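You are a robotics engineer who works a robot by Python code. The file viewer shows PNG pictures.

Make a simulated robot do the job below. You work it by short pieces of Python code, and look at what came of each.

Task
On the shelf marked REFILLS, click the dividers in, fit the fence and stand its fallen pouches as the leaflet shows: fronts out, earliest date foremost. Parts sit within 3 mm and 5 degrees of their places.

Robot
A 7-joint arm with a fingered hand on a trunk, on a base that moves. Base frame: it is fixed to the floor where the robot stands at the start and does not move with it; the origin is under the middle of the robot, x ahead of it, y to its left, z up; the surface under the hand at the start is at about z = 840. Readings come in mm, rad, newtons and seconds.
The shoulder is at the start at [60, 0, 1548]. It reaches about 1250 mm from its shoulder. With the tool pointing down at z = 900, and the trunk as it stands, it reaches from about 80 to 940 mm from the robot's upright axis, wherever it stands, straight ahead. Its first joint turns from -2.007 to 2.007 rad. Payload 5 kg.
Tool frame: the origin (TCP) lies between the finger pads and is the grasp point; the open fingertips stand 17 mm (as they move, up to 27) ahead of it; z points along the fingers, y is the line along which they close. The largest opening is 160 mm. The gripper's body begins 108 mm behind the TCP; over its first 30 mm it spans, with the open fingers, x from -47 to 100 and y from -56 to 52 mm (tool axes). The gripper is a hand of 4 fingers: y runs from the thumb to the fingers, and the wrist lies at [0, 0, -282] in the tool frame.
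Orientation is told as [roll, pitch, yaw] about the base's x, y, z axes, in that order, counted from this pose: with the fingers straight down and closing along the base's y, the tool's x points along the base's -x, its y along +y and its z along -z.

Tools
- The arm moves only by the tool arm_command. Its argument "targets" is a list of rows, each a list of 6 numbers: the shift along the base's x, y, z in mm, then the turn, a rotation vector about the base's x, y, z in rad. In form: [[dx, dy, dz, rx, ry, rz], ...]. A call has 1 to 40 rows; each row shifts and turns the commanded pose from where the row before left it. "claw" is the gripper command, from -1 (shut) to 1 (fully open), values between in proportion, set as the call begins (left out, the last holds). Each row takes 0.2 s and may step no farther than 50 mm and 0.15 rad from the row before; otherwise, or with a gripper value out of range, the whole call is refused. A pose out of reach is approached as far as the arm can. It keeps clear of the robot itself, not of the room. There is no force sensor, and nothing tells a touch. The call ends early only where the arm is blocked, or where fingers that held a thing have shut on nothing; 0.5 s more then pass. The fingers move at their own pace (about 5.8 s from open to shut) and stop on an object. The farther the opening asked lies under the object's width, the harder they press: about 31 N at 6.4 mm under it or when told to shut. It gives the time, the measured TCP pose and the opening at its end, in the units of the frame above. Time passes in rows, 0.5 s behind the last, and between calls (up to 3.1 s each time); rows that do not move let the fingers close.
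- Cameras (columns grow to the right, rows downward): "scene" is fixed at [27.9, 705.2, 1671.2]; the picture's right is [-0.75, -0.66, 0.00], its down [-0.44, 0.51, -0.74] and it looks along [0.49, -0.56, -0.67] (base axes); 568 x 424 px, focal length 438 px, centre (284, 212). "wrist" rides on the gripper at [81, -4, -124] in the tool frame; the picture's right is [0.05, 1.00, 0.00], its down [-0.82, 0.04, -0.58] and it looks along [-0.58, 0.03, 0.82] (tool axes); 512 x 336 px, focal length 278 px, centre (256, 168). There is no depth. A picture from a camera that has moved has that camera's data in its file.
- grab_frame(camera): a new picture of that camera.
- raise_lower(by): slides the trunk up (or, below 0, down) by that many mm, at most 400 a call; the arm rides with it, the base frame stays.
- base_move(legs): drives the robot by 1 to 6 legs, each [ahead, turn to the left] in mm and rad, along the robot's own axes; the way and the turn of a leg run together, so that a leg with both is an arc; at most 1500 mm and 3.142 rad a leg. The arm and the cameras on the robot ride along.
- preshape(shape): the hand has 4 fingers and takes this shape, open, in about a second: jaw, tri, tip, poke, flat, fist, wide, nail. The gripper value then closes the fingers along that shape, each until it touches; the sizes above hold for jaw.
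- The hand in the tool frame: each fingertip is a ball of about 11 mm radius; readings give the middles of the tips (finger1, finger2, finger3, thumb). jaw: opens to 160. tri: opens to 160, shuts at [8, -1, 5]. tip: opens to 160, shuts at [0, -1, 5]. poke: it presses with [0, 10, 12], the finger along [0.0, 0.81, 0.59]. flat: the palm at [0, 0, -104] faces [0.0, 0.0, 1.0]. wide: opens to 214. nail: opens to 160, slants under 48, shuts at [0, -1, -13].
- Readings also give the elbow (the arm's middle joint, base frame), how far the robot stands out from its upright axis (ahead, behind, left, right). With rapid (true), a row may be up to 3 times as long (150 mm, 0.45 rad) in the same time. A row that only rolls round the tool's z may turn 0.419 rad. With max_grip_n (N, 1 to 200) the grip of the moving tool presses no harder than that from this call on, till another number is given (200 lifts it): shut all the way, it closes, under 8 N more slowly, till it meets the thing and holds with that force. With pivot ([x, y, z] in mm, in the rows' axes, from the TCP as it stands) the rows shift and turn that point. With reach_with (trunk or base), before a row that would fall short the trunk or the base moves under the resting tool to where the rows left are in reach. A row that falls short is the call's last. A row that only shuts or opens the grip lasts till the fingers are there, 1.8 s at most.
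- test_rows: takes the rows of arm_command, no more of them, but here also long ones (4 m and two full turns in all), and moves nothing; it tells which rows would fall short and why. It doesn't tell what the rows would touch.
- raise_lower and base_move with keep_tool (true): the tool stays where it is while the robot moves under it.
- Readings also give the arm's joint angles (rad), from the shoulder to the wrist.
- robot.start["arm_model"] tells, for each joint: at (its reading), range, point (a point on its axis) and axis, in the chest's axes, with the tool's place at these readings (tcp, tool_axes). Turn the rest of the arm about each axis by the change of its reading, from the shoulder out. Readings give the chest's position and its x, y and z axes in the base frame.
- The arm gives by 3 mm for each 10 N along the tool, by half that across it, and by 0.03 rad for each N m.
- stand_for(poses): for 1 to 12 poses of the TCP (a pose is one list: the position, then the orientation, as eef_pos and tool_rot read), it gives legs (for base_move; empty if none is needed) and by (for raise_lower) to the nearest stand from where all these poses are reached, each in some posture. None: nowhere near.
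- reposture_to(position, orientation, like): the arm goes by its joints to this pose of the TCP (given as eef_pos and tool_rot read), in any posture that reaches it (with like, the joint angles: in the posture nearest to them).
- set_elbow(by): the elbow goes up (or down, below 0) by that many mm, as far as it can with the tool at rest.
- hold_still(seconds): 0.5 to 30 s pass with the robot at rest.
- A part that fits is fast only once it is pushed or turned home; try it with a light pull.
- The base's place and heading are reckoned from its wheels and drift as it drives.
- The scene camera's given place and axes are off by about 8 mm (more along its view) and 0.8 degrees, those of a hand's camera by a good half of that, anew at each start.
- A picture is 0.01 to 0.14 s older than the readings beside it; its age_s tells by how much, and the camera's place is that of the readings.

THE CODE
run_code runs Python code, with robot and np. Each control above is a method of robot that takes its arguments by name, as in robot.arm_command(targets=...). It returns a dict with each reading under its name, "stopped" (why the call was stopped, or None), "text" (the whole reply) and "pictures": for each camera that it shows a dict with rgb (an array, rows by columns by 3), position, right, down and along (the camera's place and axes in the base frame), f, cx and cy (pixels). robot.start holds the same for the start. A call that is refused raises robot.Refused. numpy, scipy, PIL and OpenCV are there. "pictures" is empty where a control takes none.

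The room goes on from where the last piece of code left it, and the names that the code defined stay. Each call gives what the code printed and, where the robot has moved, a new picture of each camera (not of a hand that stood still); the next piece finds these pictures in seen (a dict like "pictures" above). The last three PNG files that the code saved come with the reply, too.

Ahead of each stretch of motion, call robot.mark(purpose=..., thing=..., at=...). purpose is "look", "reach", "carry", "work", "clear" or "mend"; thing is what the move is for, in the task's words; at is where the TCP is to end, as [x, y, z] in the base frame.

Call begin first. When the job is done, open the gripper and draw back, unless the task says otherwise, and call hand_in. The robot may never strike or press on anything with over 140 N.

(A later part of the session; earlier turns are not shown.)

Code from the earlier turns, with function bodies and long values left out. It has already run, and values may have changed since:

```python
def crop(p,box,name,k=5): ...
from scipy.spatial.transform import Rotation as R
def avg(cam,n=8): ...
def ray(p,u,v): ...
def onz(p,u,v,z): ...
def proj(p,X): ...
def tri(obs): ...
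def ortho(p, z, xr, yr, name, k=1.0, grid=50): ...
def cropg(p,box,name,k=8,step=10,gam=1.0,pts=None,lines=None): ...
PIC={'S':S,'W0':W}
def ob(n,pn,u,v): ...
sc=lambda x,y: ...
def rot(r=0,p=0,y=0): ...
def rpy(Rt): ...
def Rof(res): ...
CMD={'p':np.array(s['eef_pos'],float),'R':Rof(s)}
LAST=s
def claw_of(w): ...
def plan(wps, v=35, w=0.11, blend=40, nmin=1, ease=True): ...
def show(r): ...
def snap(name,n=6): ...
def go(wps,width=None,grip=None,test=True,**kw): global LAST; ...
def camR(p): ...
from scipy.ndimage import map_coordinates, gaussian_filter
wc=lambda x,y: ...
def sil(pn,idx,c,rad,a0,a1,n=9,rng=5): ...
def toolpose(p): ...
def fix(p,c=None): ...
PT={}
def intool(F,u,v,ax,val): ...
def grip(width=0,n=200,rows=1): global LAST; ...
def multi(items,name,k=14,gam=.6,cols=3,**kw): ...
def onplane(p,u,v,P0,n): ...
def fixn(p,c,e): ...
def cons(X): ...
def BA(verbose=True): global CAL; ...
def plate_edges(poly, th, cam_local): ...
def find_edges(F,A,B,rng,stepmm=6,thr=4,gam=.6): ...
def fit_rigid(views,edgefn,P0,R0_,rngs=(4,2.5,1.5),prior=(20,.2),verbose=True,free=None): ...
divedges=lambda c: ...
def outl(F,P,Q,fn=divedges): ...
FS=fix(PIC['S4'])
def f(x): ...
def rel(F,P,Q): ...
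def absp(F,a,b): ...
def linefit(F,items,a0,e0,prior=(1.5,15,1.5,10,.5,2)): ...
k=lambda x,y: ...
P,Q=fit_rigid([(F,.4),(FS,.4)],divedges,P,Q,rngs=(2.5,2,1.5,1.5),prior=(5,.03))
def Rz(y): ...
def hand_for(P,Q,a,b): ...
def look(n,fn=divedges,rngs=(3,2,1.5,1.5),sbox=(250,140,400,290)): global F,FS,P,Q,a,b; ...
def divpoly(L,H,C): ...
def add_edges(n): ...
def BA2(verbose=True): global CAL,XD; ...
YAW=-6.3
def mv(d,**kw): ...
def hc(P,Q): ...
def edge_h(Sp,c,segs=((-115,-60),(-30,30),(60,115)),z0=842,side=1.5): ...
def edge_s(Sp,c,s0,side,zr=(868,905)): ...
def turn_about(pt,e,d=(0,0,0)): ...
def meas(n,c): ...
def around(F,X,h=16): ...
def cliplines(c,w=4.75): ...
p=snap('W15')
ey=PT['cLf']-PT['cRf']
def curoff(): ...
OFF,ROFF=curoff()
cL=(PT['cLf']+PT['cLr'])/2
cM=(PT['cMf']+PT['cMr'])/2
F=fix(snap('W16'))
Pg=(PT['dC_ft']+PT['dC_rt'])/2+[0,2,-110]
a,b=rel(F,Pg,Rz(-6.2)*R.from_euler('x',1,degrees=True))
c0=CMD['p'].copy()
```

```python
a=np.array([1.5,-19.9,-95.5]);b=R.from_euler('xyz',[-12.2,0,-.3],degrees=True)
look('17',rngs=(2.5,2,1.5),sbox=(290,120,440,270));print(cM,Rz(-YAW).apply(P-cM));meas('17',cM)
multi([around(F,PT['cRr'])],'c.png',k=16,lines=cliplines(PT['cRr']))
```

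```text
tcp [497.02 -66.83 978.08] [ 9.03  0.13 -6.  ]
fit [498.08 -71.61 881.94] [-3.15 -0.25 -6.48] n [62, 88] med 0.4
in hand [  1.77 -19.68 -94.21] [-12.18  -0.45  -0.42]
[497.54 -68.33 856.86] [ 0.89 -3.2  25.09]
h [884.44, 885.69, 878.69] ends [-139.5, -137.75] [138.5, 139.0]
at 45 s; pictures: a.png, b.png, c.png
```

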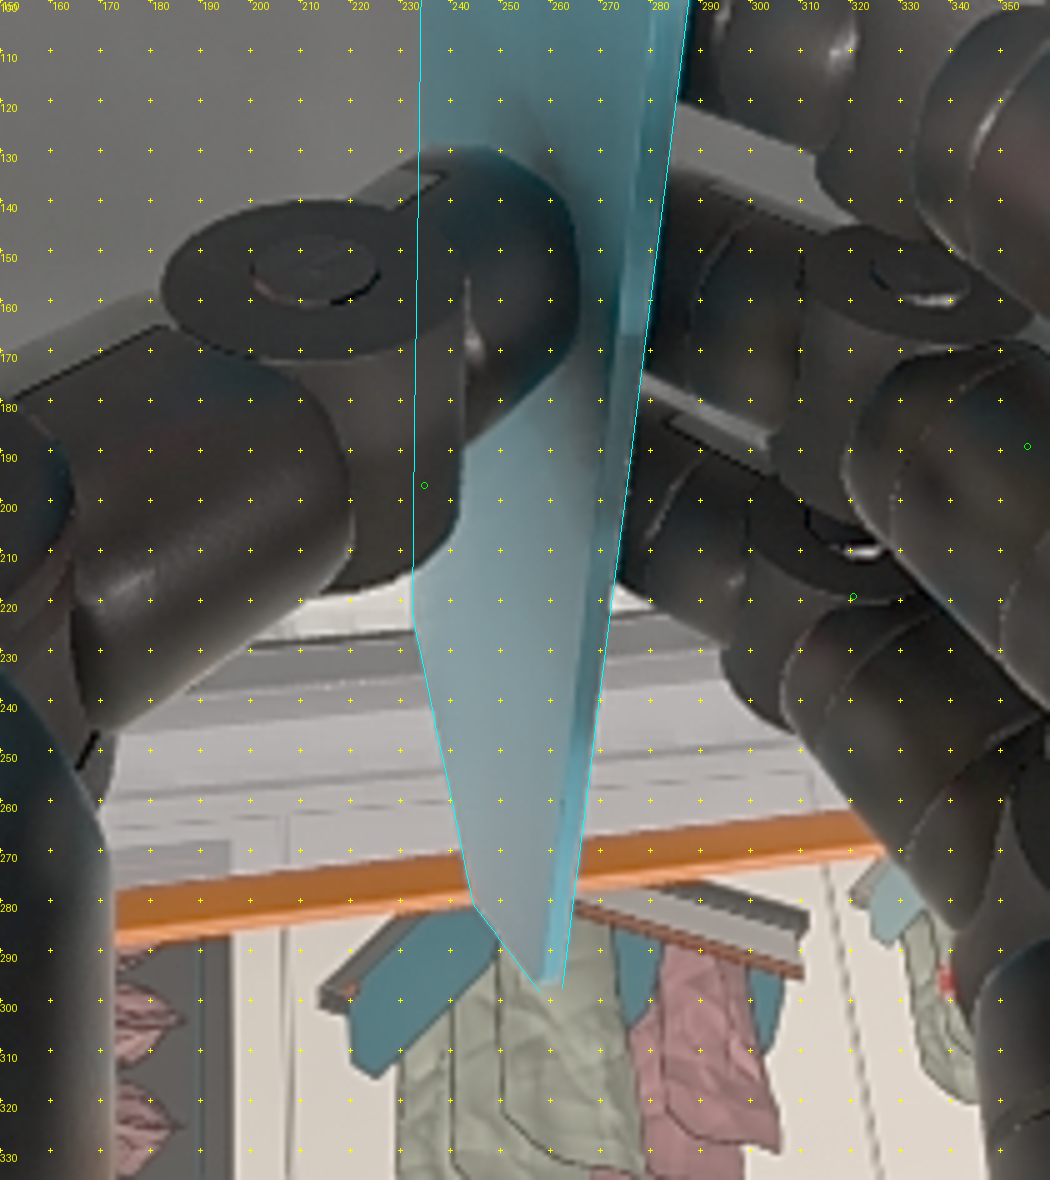

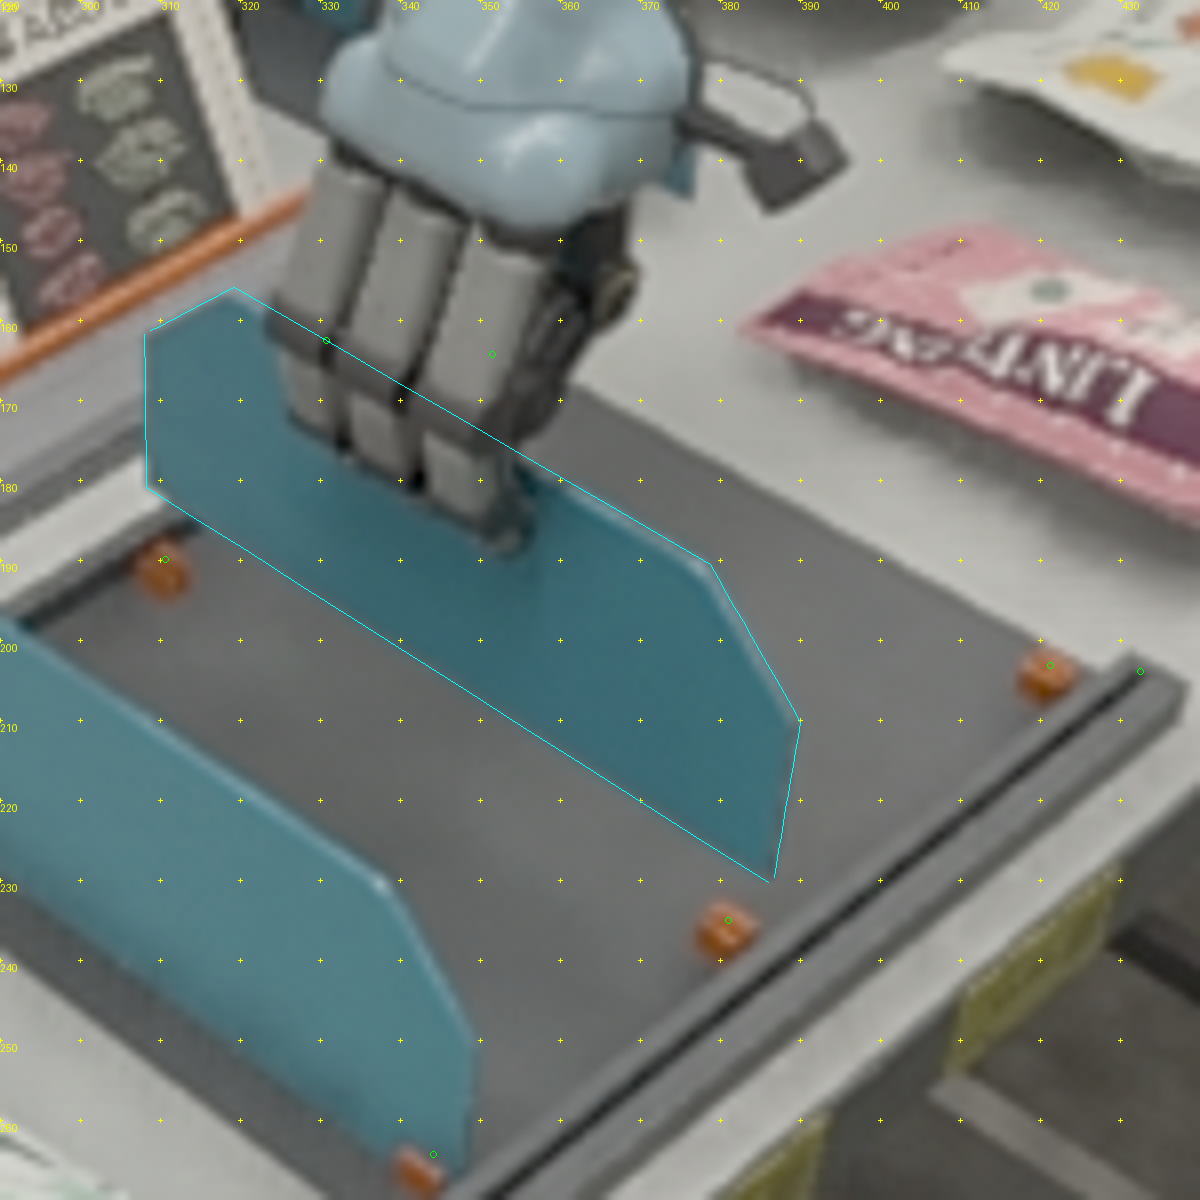

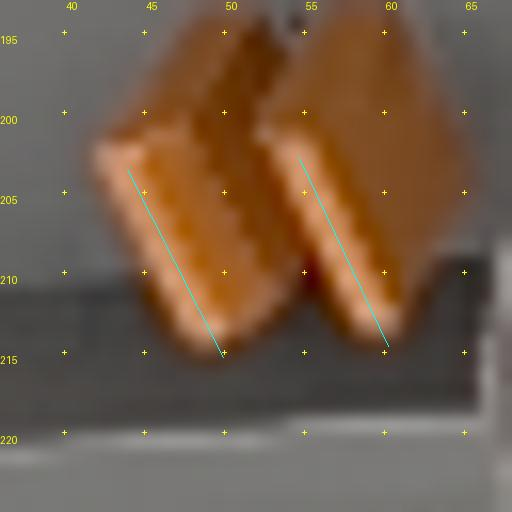

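```python
YAW=-6.33
def cmd_for(Pt,Qt):
    Rr=Qt*Q.inv();return np.array(Pt)+Rr.apply(F['tcp']-P)+(CMD['p']-F['tcp']),Rr*CMD['R']
r=go([cmd_for(cM+Rz(YAW).apply([0.3,-.3,6]),Rz(YAW))],v=7,w=.02)
look('18',rngs=(2.5,2,1.5),sbox=(290,120,440,270));print(cM,Rz(-YAW).apply(P-cM));meas('18',cM)
multi([around(F,PT['cRr']),around(F,PT['cMr']),around(FS,PT['cMr']),around(FS,PT['cMf'])],'c.png',k=16,cols=2,lines=cliplines(PT['cRr'])+cliplines(PT['cMr'])+cliplines(PT['cMf']))
```

```text
t 45.9 pos [496.0, -73.3, 961.0] rpy [12.03  0.23 -5.9 ] w 0.4 stop None
   cmd [496.59 -72.68 962.53] [12.15  0.23 -5.94] q [0.435, 1.19, 0.138, 2.112, -0.639, -0.12, -1.215] elbow [495.0, -195.5, 1693.9] chest [0.0, -0.6, 1548.2]
tcp [496.69 -71.91 958.74] [12.04  0.16 -5.86]
fit [497.61 -71.81 863.18] [-0.11 -0.06 -6.32] n [66, 86] med 0.44
in hand [  1.17 -19.74 -93.5 ] [-12.14  -0.31  -0.4 ]
[497.54 -68.33 856.86] [ 0.45 -3.45  6.32]
h [866.68, 867.68, 855.18] ends [-141.5, -140.25] [138.75, 137.75]
at 46 s; pictures: scene, wrist, a.png, b.png, c.png
```

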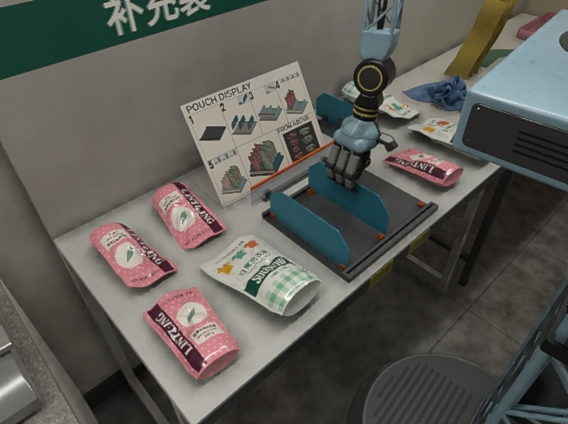

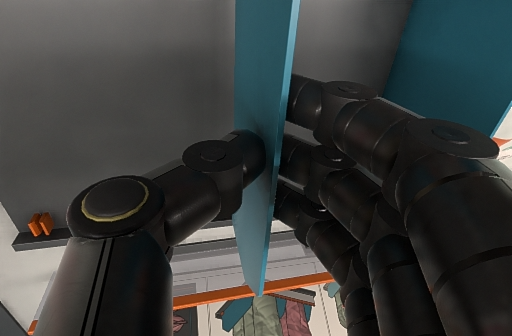

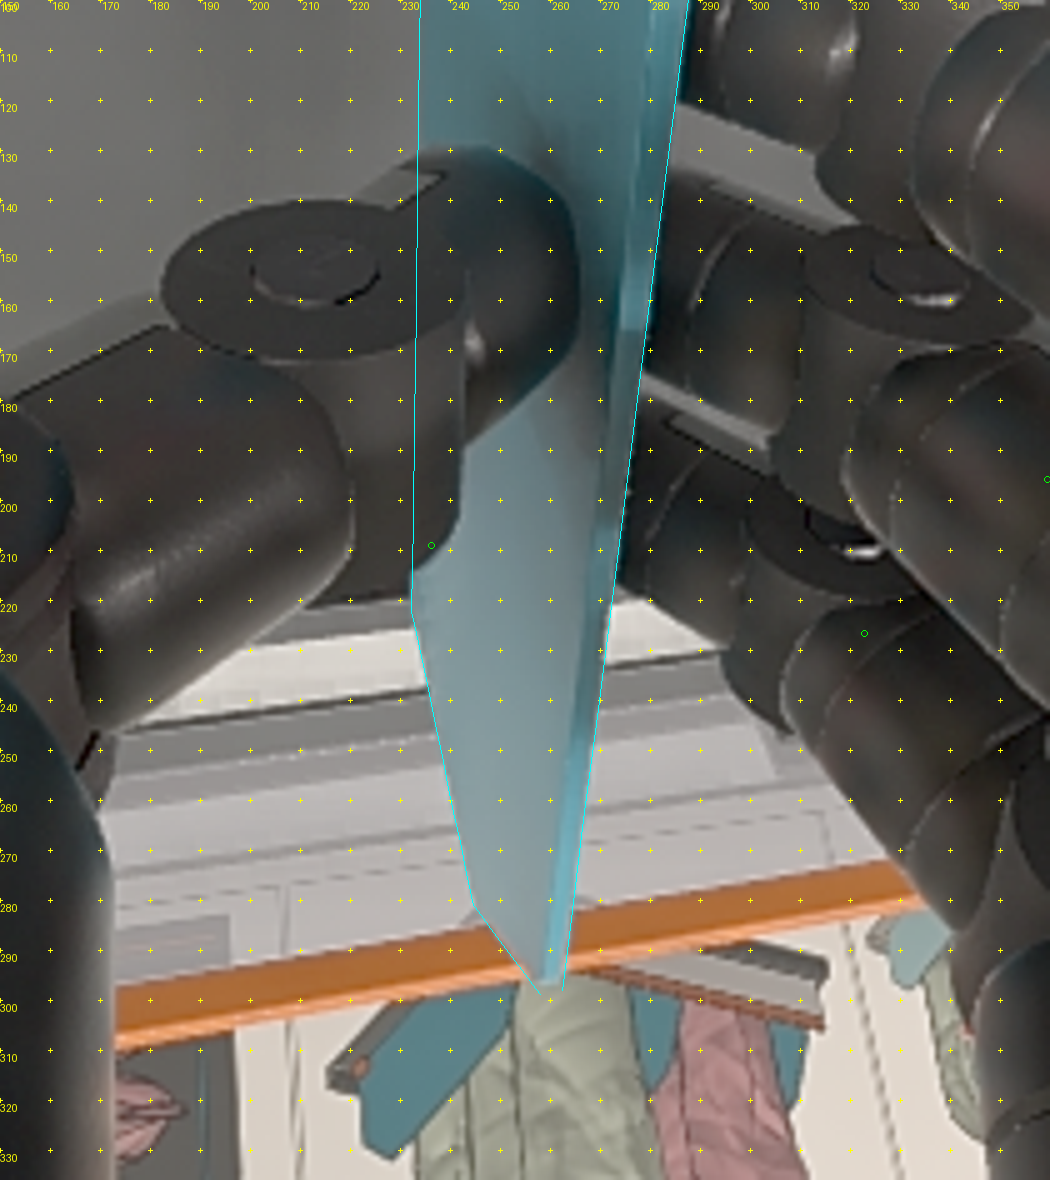

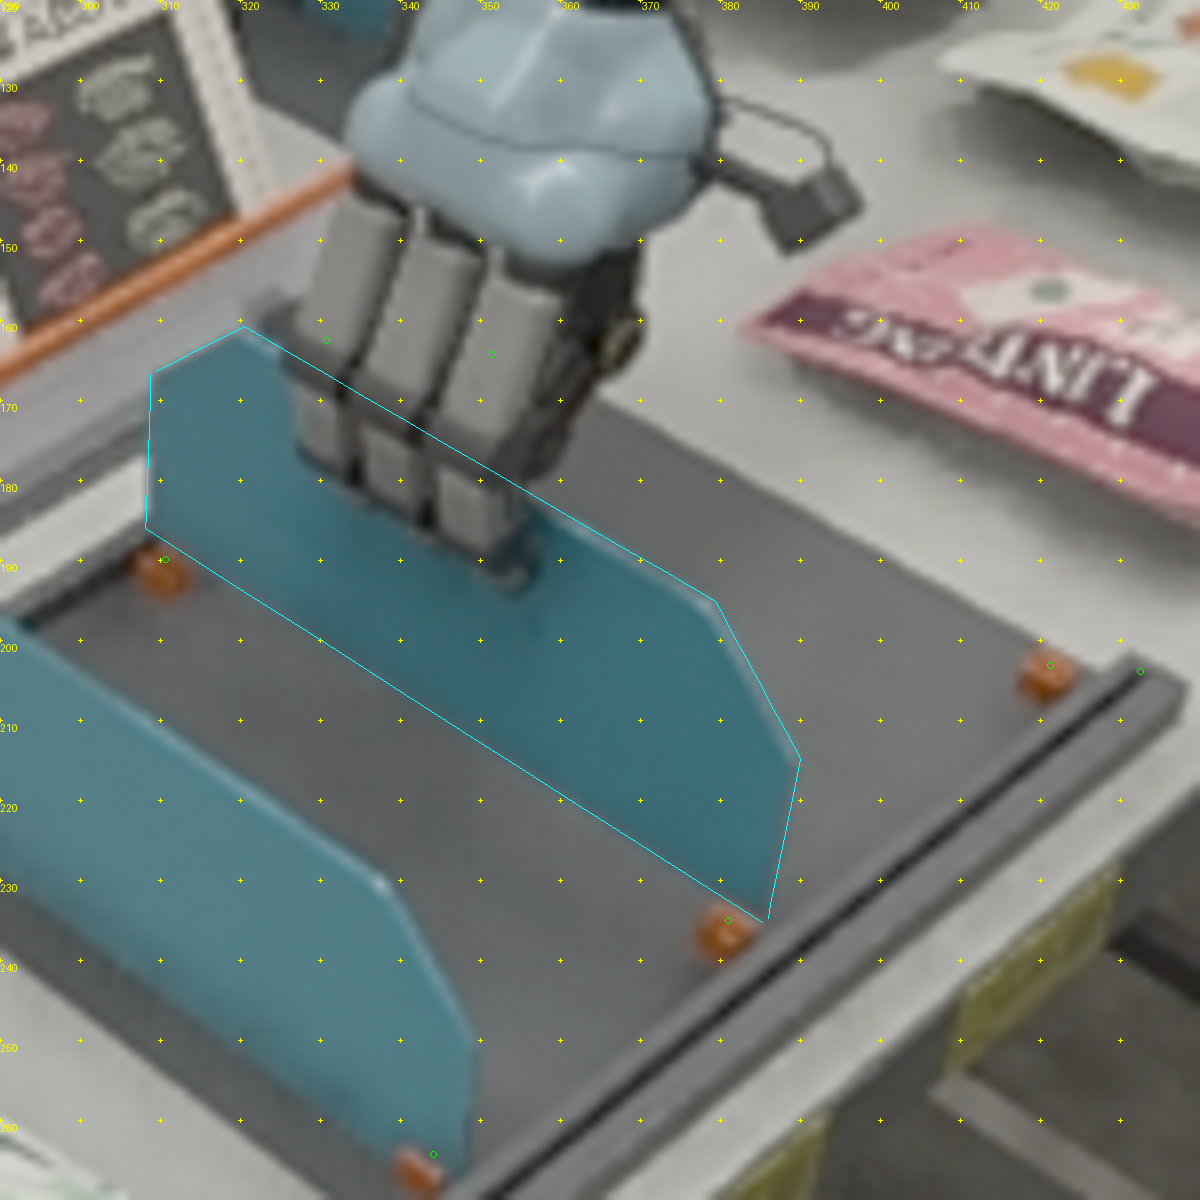

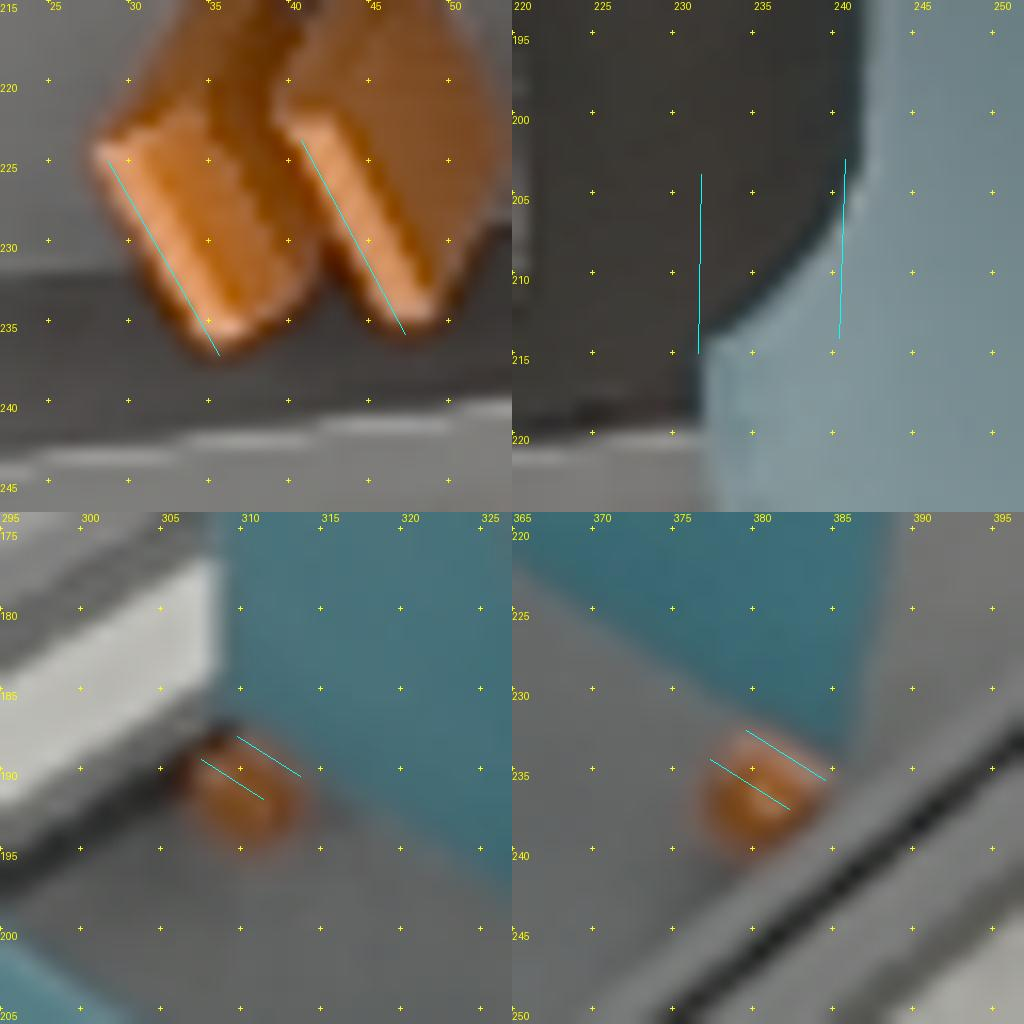

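```python
r=mv([0,3.2,-2.5],v=4,ease=False)
look('19',rngs=(2.5,2,1.5),sbox=(290,120,440,270));print(cM,Rz(-YAW).apply(P-cM));meas('19',cM)
multi([around(F,PT['cRr']),around(F,PT['cMr']),around(FS,PT['cMr']),around(FS,PT['cMf'])],'a.png',k=16,cols=2,lines=cliplines(PT['cRr'])+cliplines(PT['cMr'])+cliplines(PT['cMf']))
```

```text
t 46.6 pos [498.0, -69.2, 958.8] rpy [12.03  0.23 -5.79] w 0.4 stop None
   cmd [496.94 -69.5  960.03] [12.15  0.23 -5.94] q [0.428, 1.196, 0.136, 2.11, -0.635, -0.126, -1.213] elbow [499.7, -192.6, 1692.9] chest [-0.1, -0.3, 1548.2]
tcp [496.73 -68.17 958.33] [12.09  0.11 -5.69]
fit [497.93 -67.82 861.86] [-0.11 -0.35 -6.24] n [69, 83] med 0.42
in hand [  1.34 -19.75 -94.43] [-12.2   -0.56  -0.44]
[497.54 -68.33 856.86] [0.33 0.55 5.  ]
h [860.36, 861.11, 872.61] ends [-139.75, -138.0] [142.25, 139.25]
at 47 s; pictures: scene, wrist, b.png, a.png
```

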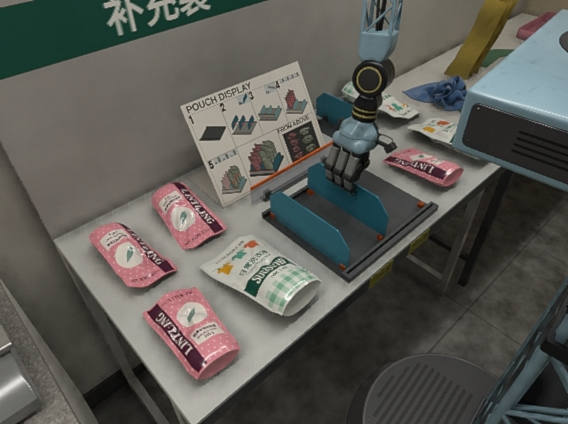

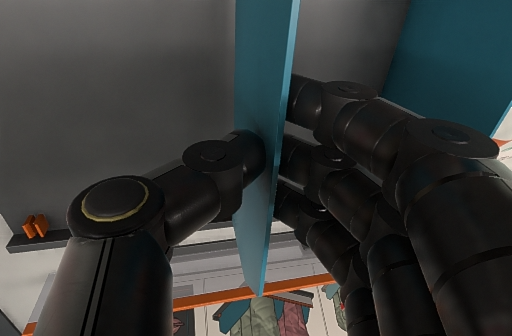

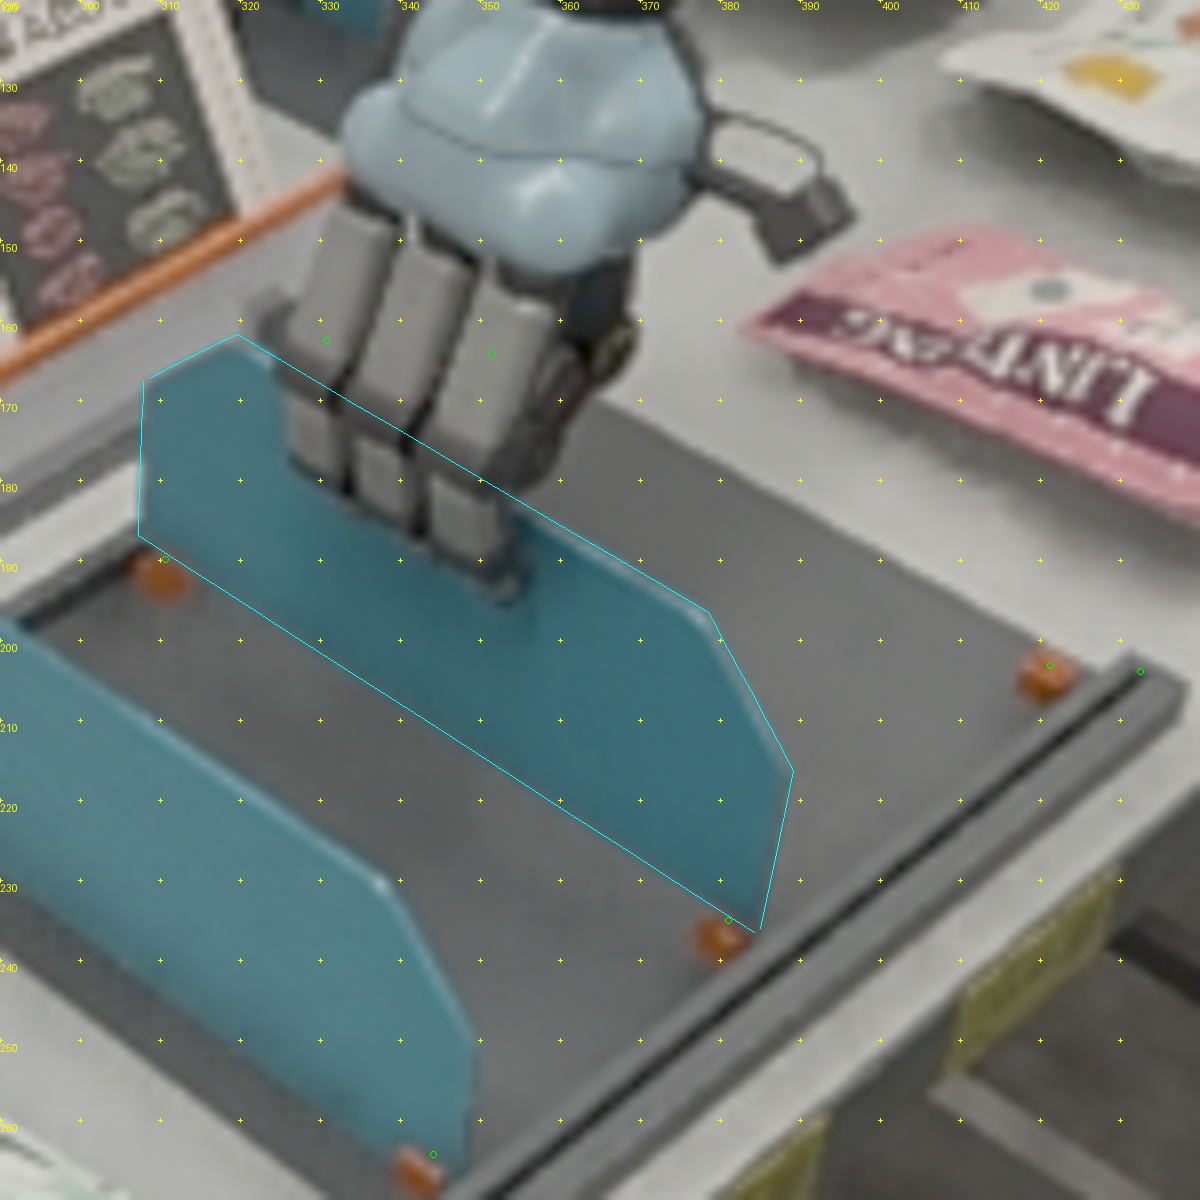

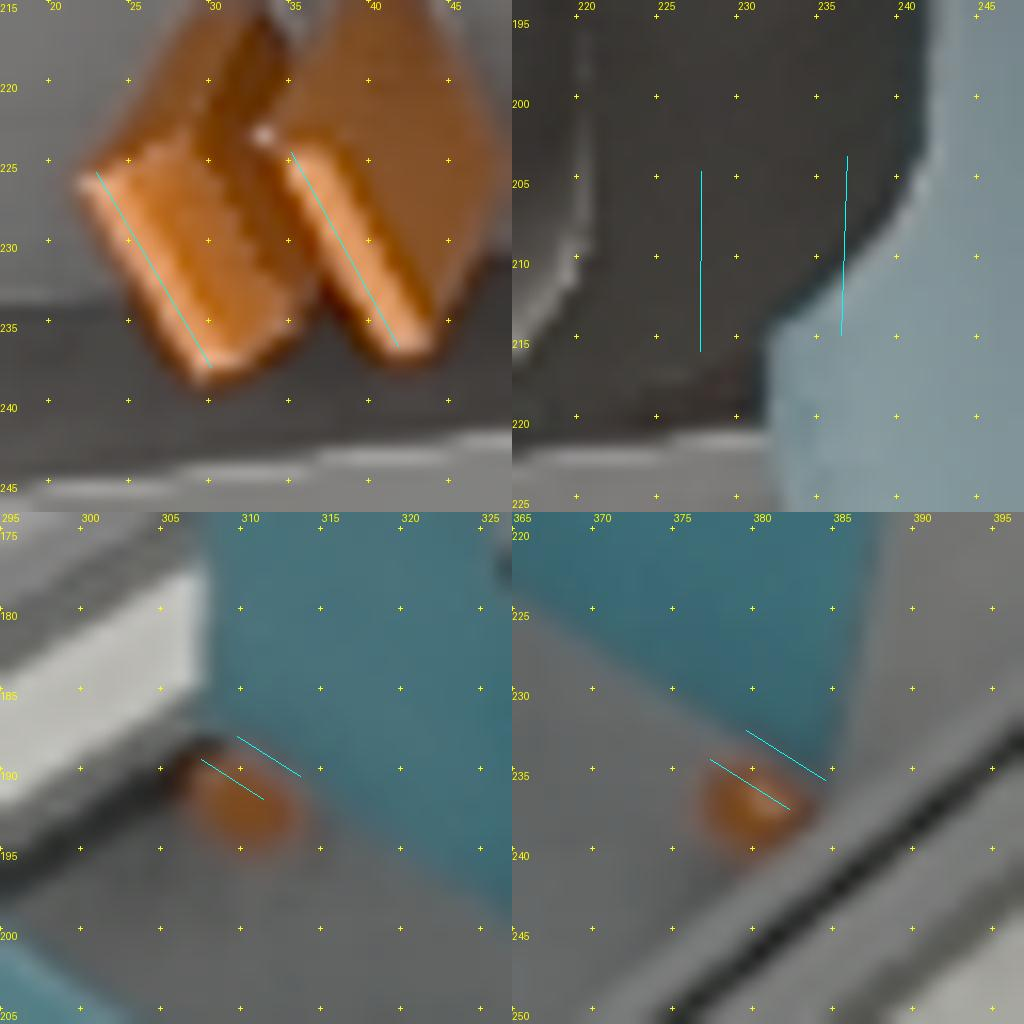

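```python
robot.mark(purpose='work',thing='second divider',at=[497,-69,940])
p0=CMD['p']+Rz(YAW).apply([-.6,-.4,0])
r=go([(p0+[0,0,-1],None),(p0+[0,0,-30.5],None)],v=4,blend=0)
look('20',rngs=(5,3,2,1.5),sbox=(290,120,440,270));print(cM,Rz(-YAW).apply(P-cM));meas('20',cM)
multi([around(F,PT['cRr']),around(F,PT['cMr']),around(FS,PT['cMr']),around(FS,PT['cMf'])],'a.png',k=16,cols=2)
```

```text
t 49.1 pos [497.4, -70.5, 938.3] rpy [11.97  0.11 -5.84] w 0.7 stop None
   cmd [496.3  -69.83 929.53] [12.15  0.23 -5.94] q [0.419, 1.237, 0.124, 2.079, -0.637, -0.141, -1.213] elbow [507.0, -195.4, 1671.3] chest [-0.8, -1.2, 1548.9]
tcp [494.87 -70.56 937.67] [11.98  0.12 -5.88]
fit [498.53 -69.13 839.45] [-0.31 -1.45 -6.57] n [68, 60] med 0.55
in hand [  3.69 -18.63 -96.44] [-12.29  -1.68  -0.35]
[497.54 -68.33 856.86] [  1.07  -0.68 -17.41]
h [825.45, 825.45, 841.7] ends [-141.0, -139.5] [139.25, 138.5]
at 49 s; pictures: scene, wrist, b.png, a.png
```

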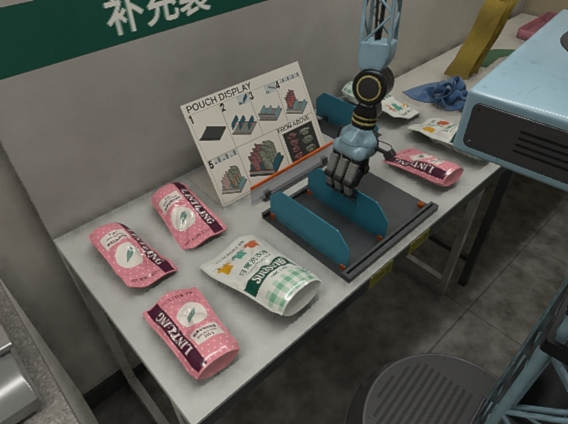

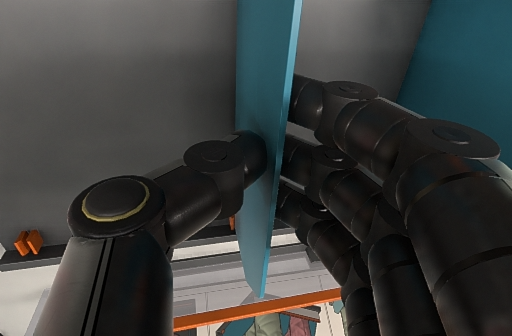

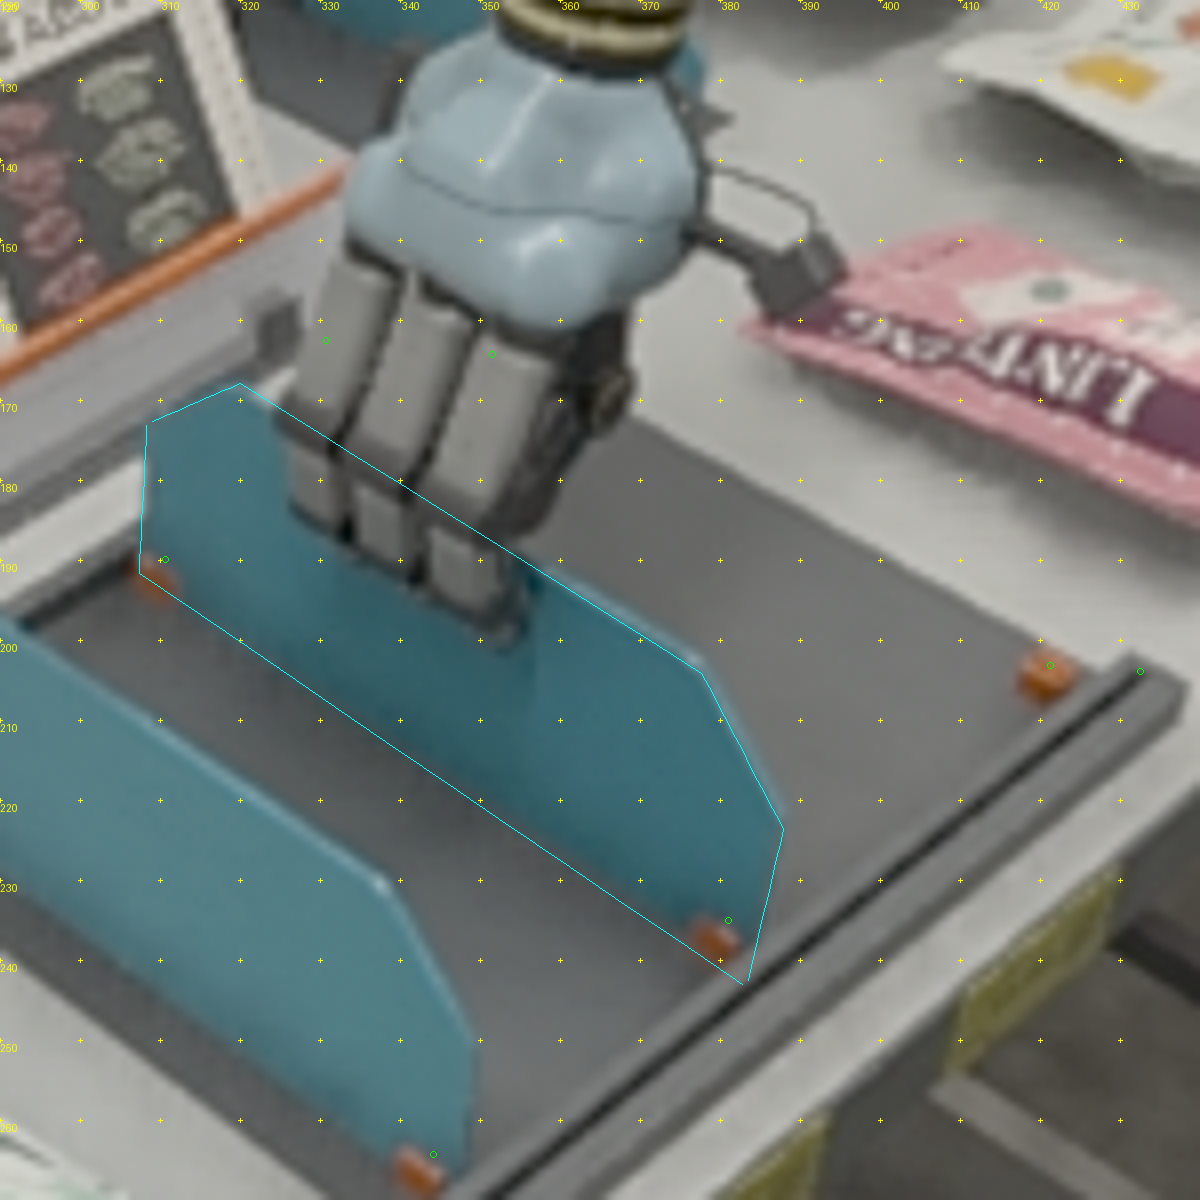

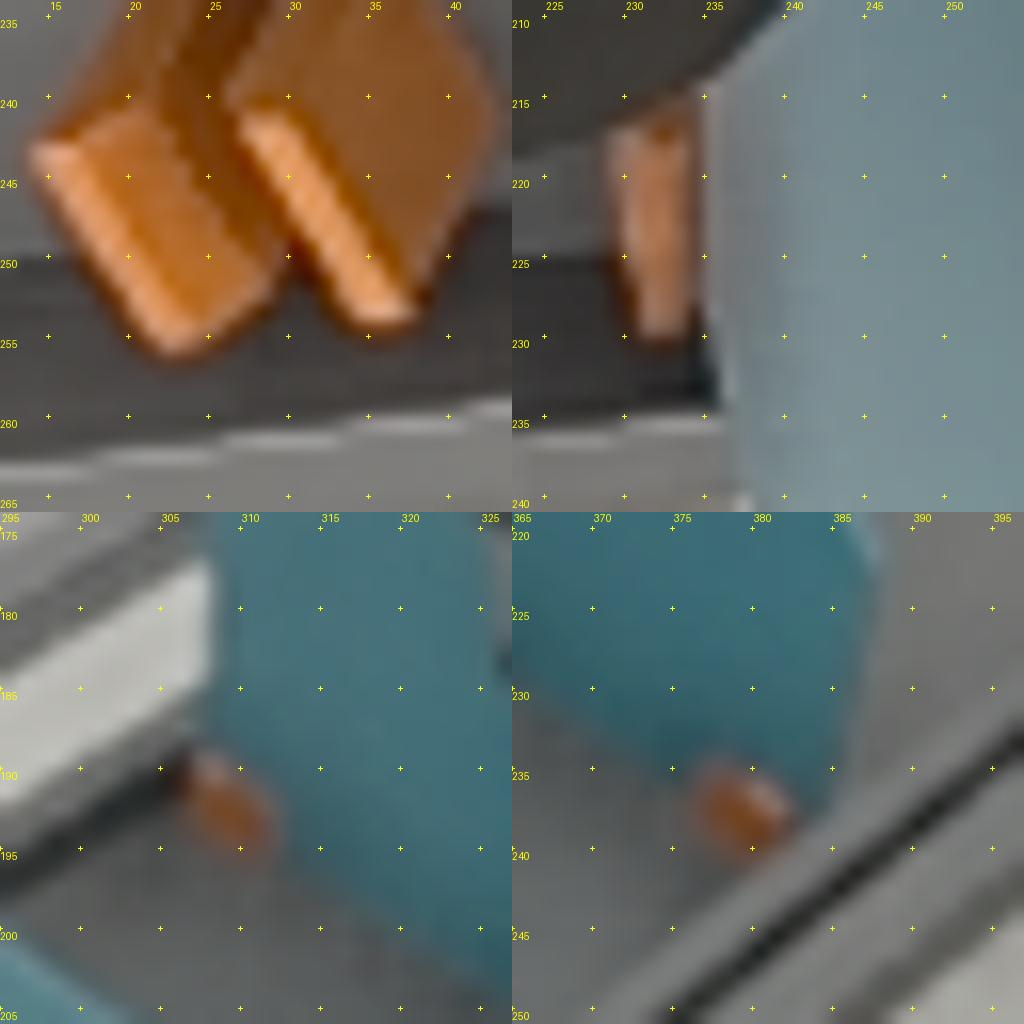

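```python
def edge_c(Sp,c,segs=((-112,-60),(-30,30),(60,112)),z0=843,side=1.5):
    Fs=fix(Sp);out=[];im=Fs['rgb'].astype(float);g=(im[...,2]+im[...,1])/2-im[...,0]
    for s0,s1 in segs:
        zs=np.arange(-16,16.01,.1);ss=np.arange(s0,s1,1.)
        X=np.array([[np.r_[(c+Rz(YAW).apply([s_,side,0]))[:2],z0] for s_ in ss]])+zs[:,None,None]*np.array([0,0,1])
        uv=proj(Fs,X);f=map_coordinates(g,[uv[...,1]-.5,uv[...,0]-.5],order=1).mean(1)
        h=(f[:30].mean()+f[-30:].mean())/2;out.append(round(float(z0+zs[np.abs(f-h).argmin()]),1))
    return out
r=go([(np.r_[CMD['p'][:2]+[0,.5],943.3],None)],v=6)
look('21',rngs=(3,2,1.5),sbox=(290,120,440,270))
for n,c in (('9',cL),('10',cL),('13',cL),('21',cL),('19',cM),('20',cM),('21',cM)): print(n,edge_c(PIC['S'+n],c,z0=861 if n=='19' else 843),edge_c(PIC['S'+n],c,((-98,-55),),z0=971 if n=='19' else 953,side=0))
multi([(fix(PIC['W20']),(190,200,300,320)),(F,(190,200,300,320))],'a.png',k=6)
```

```text
t 50.4 pos [496.5, -68.0, 941.9] rpy [11.97  0.11 -5.79] w 0.2 stop None
   cmd [496.3  -69.33 943.3 ] [12.15  0.23 -5.94] q [0.415, 1.227, 0.124, 2.087, -0.637, -0.14, -1.21] elbow [506.2, -191.4, 1674.8] chest [-0.7, -0.1, 1548.9]
tcp [496.01 -68.4  940.88] [11.94  0.23 -5.87]
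fit [498.45 -68.52 842.27] [-1.   -1.04 -6.66] n [61, 68] med 0.54
in hand [  2.84 -20.28 -96.5 ] [-12.95  -1.41  -0.51]
9 [843.2, 842.6, 843.0] [956.4]
10 [846.0, 846.0, 847.1] [958.9]
13 [842.8, 842.5, 843.2] [955.9]
21 [842.9, 842.8, 843.1] [956.4]
19 [861.0, 861.1, 861.9] [972.2]
20 [843.6, 843.4, 843.5] [955.5]
21 [845.9, 846.0, 846.3] [956.4]
at 50 s; pictures: scene, wrist, b.png, a.png
```

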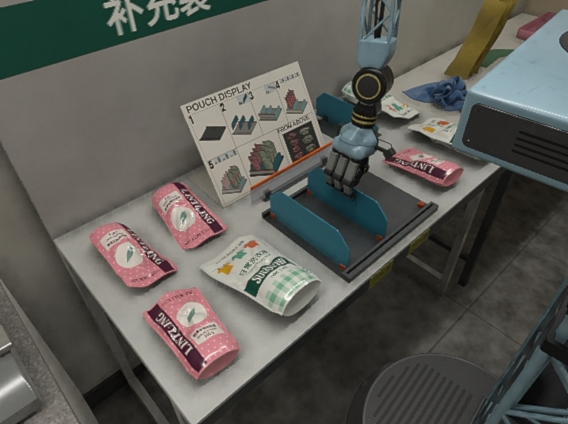

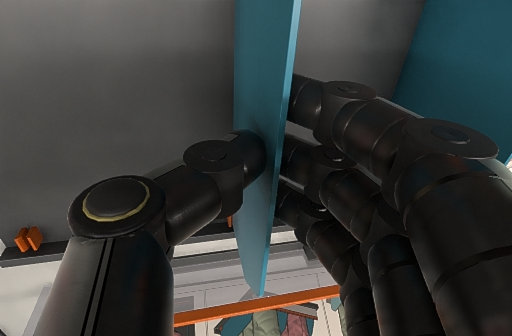

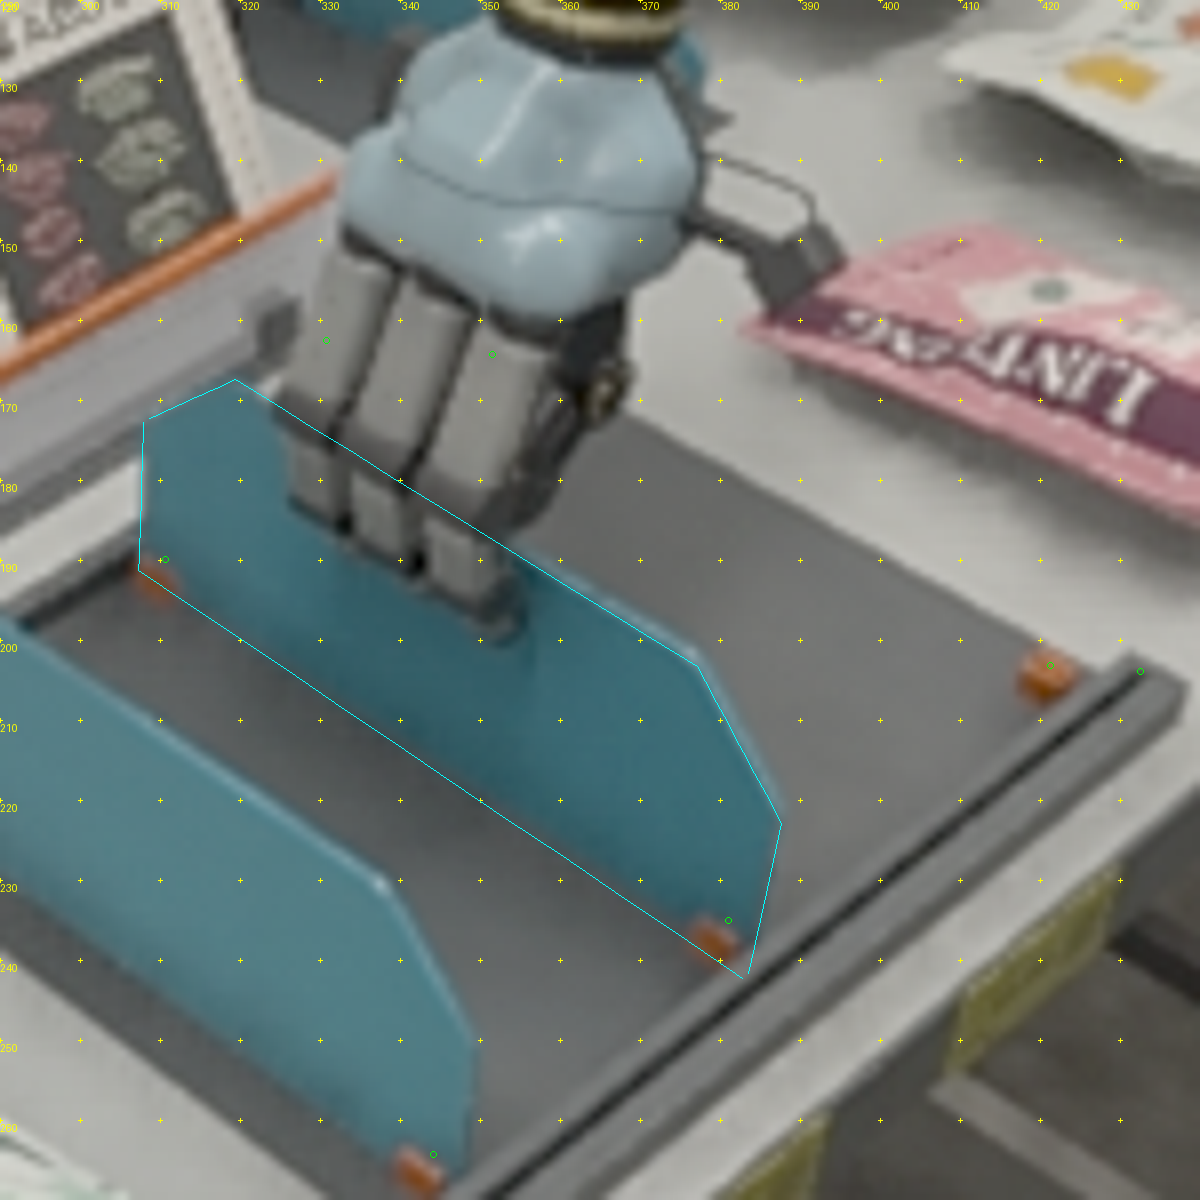

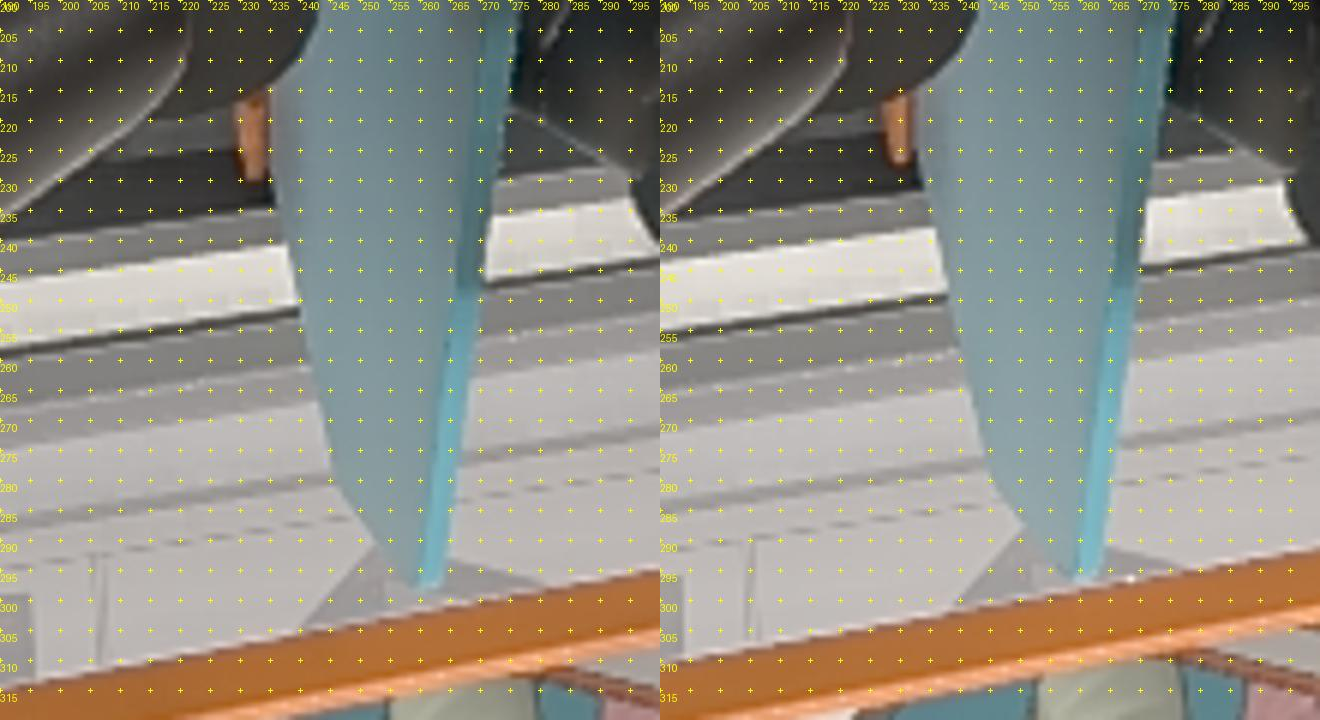

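```python
robot.mark(purpose='mend',thing='second divider',at=[497,-70,939])
p1,q1=turn_about(P,(.7,0,0),(0,0,13))
r=go([(p1,q1),(np.r_[p1[:2],925.5],q1)],v=4.5,blend=0)
look('22',rngs=(5,3,2,1.5),sbox=(290,120,440,270));print(cM,Rz(-YAW).apply(P-cM));meas('22',cM);print(edge_c(PIC['S22'],cM),r['fingertips'])
multi([around(F,PT['cRr']),around(F,PT['cMr']),around(FS,PT['cMr']),around(FS,PT['cMf'])],'a.png',k=16,cols=2)
```

```text
t 53.0 pos [497.1, -72.1, 936.0] rpy [12.72  0.   -5.79] w 1.0 stop None
   cmd [496.16 -70.56 925.5 ] [12.85  0.22 -5.93] q [0.442, 1.246, 0.136, 2.072, -0.658, -0.136, -1.211] elbow [500.9, -204.9, 1668.8] chest [-2.0, -0.4, 1549.0]
tcp [496.53 -72.42 935.38] [12.74 -0.17 -5.87]
fit [499.42 -68.95 837.26] [ 1.   -1.52 -6.74] n [65, 62] med 0.52
in hand [  2.22 -17.99 -96.53] [-11.75  -1.5   -0.55]
[497.54 -68.33 856.86] [  1.93  -0.41 -19.6 ]
h [823.26, 823.26, 825.51] ends [-140.75, -139.0] [139.25, 138.5]
[843.7, 843.3, 843.5] [[30.0, 10.4, 7.1], [0.1, 11.4, 6.0], [-30.6, 10.1, 6.9], [-0.1, -8.0, 1.4]]
at 53 s; pictures: scene, wrist, b.png, a.png
```

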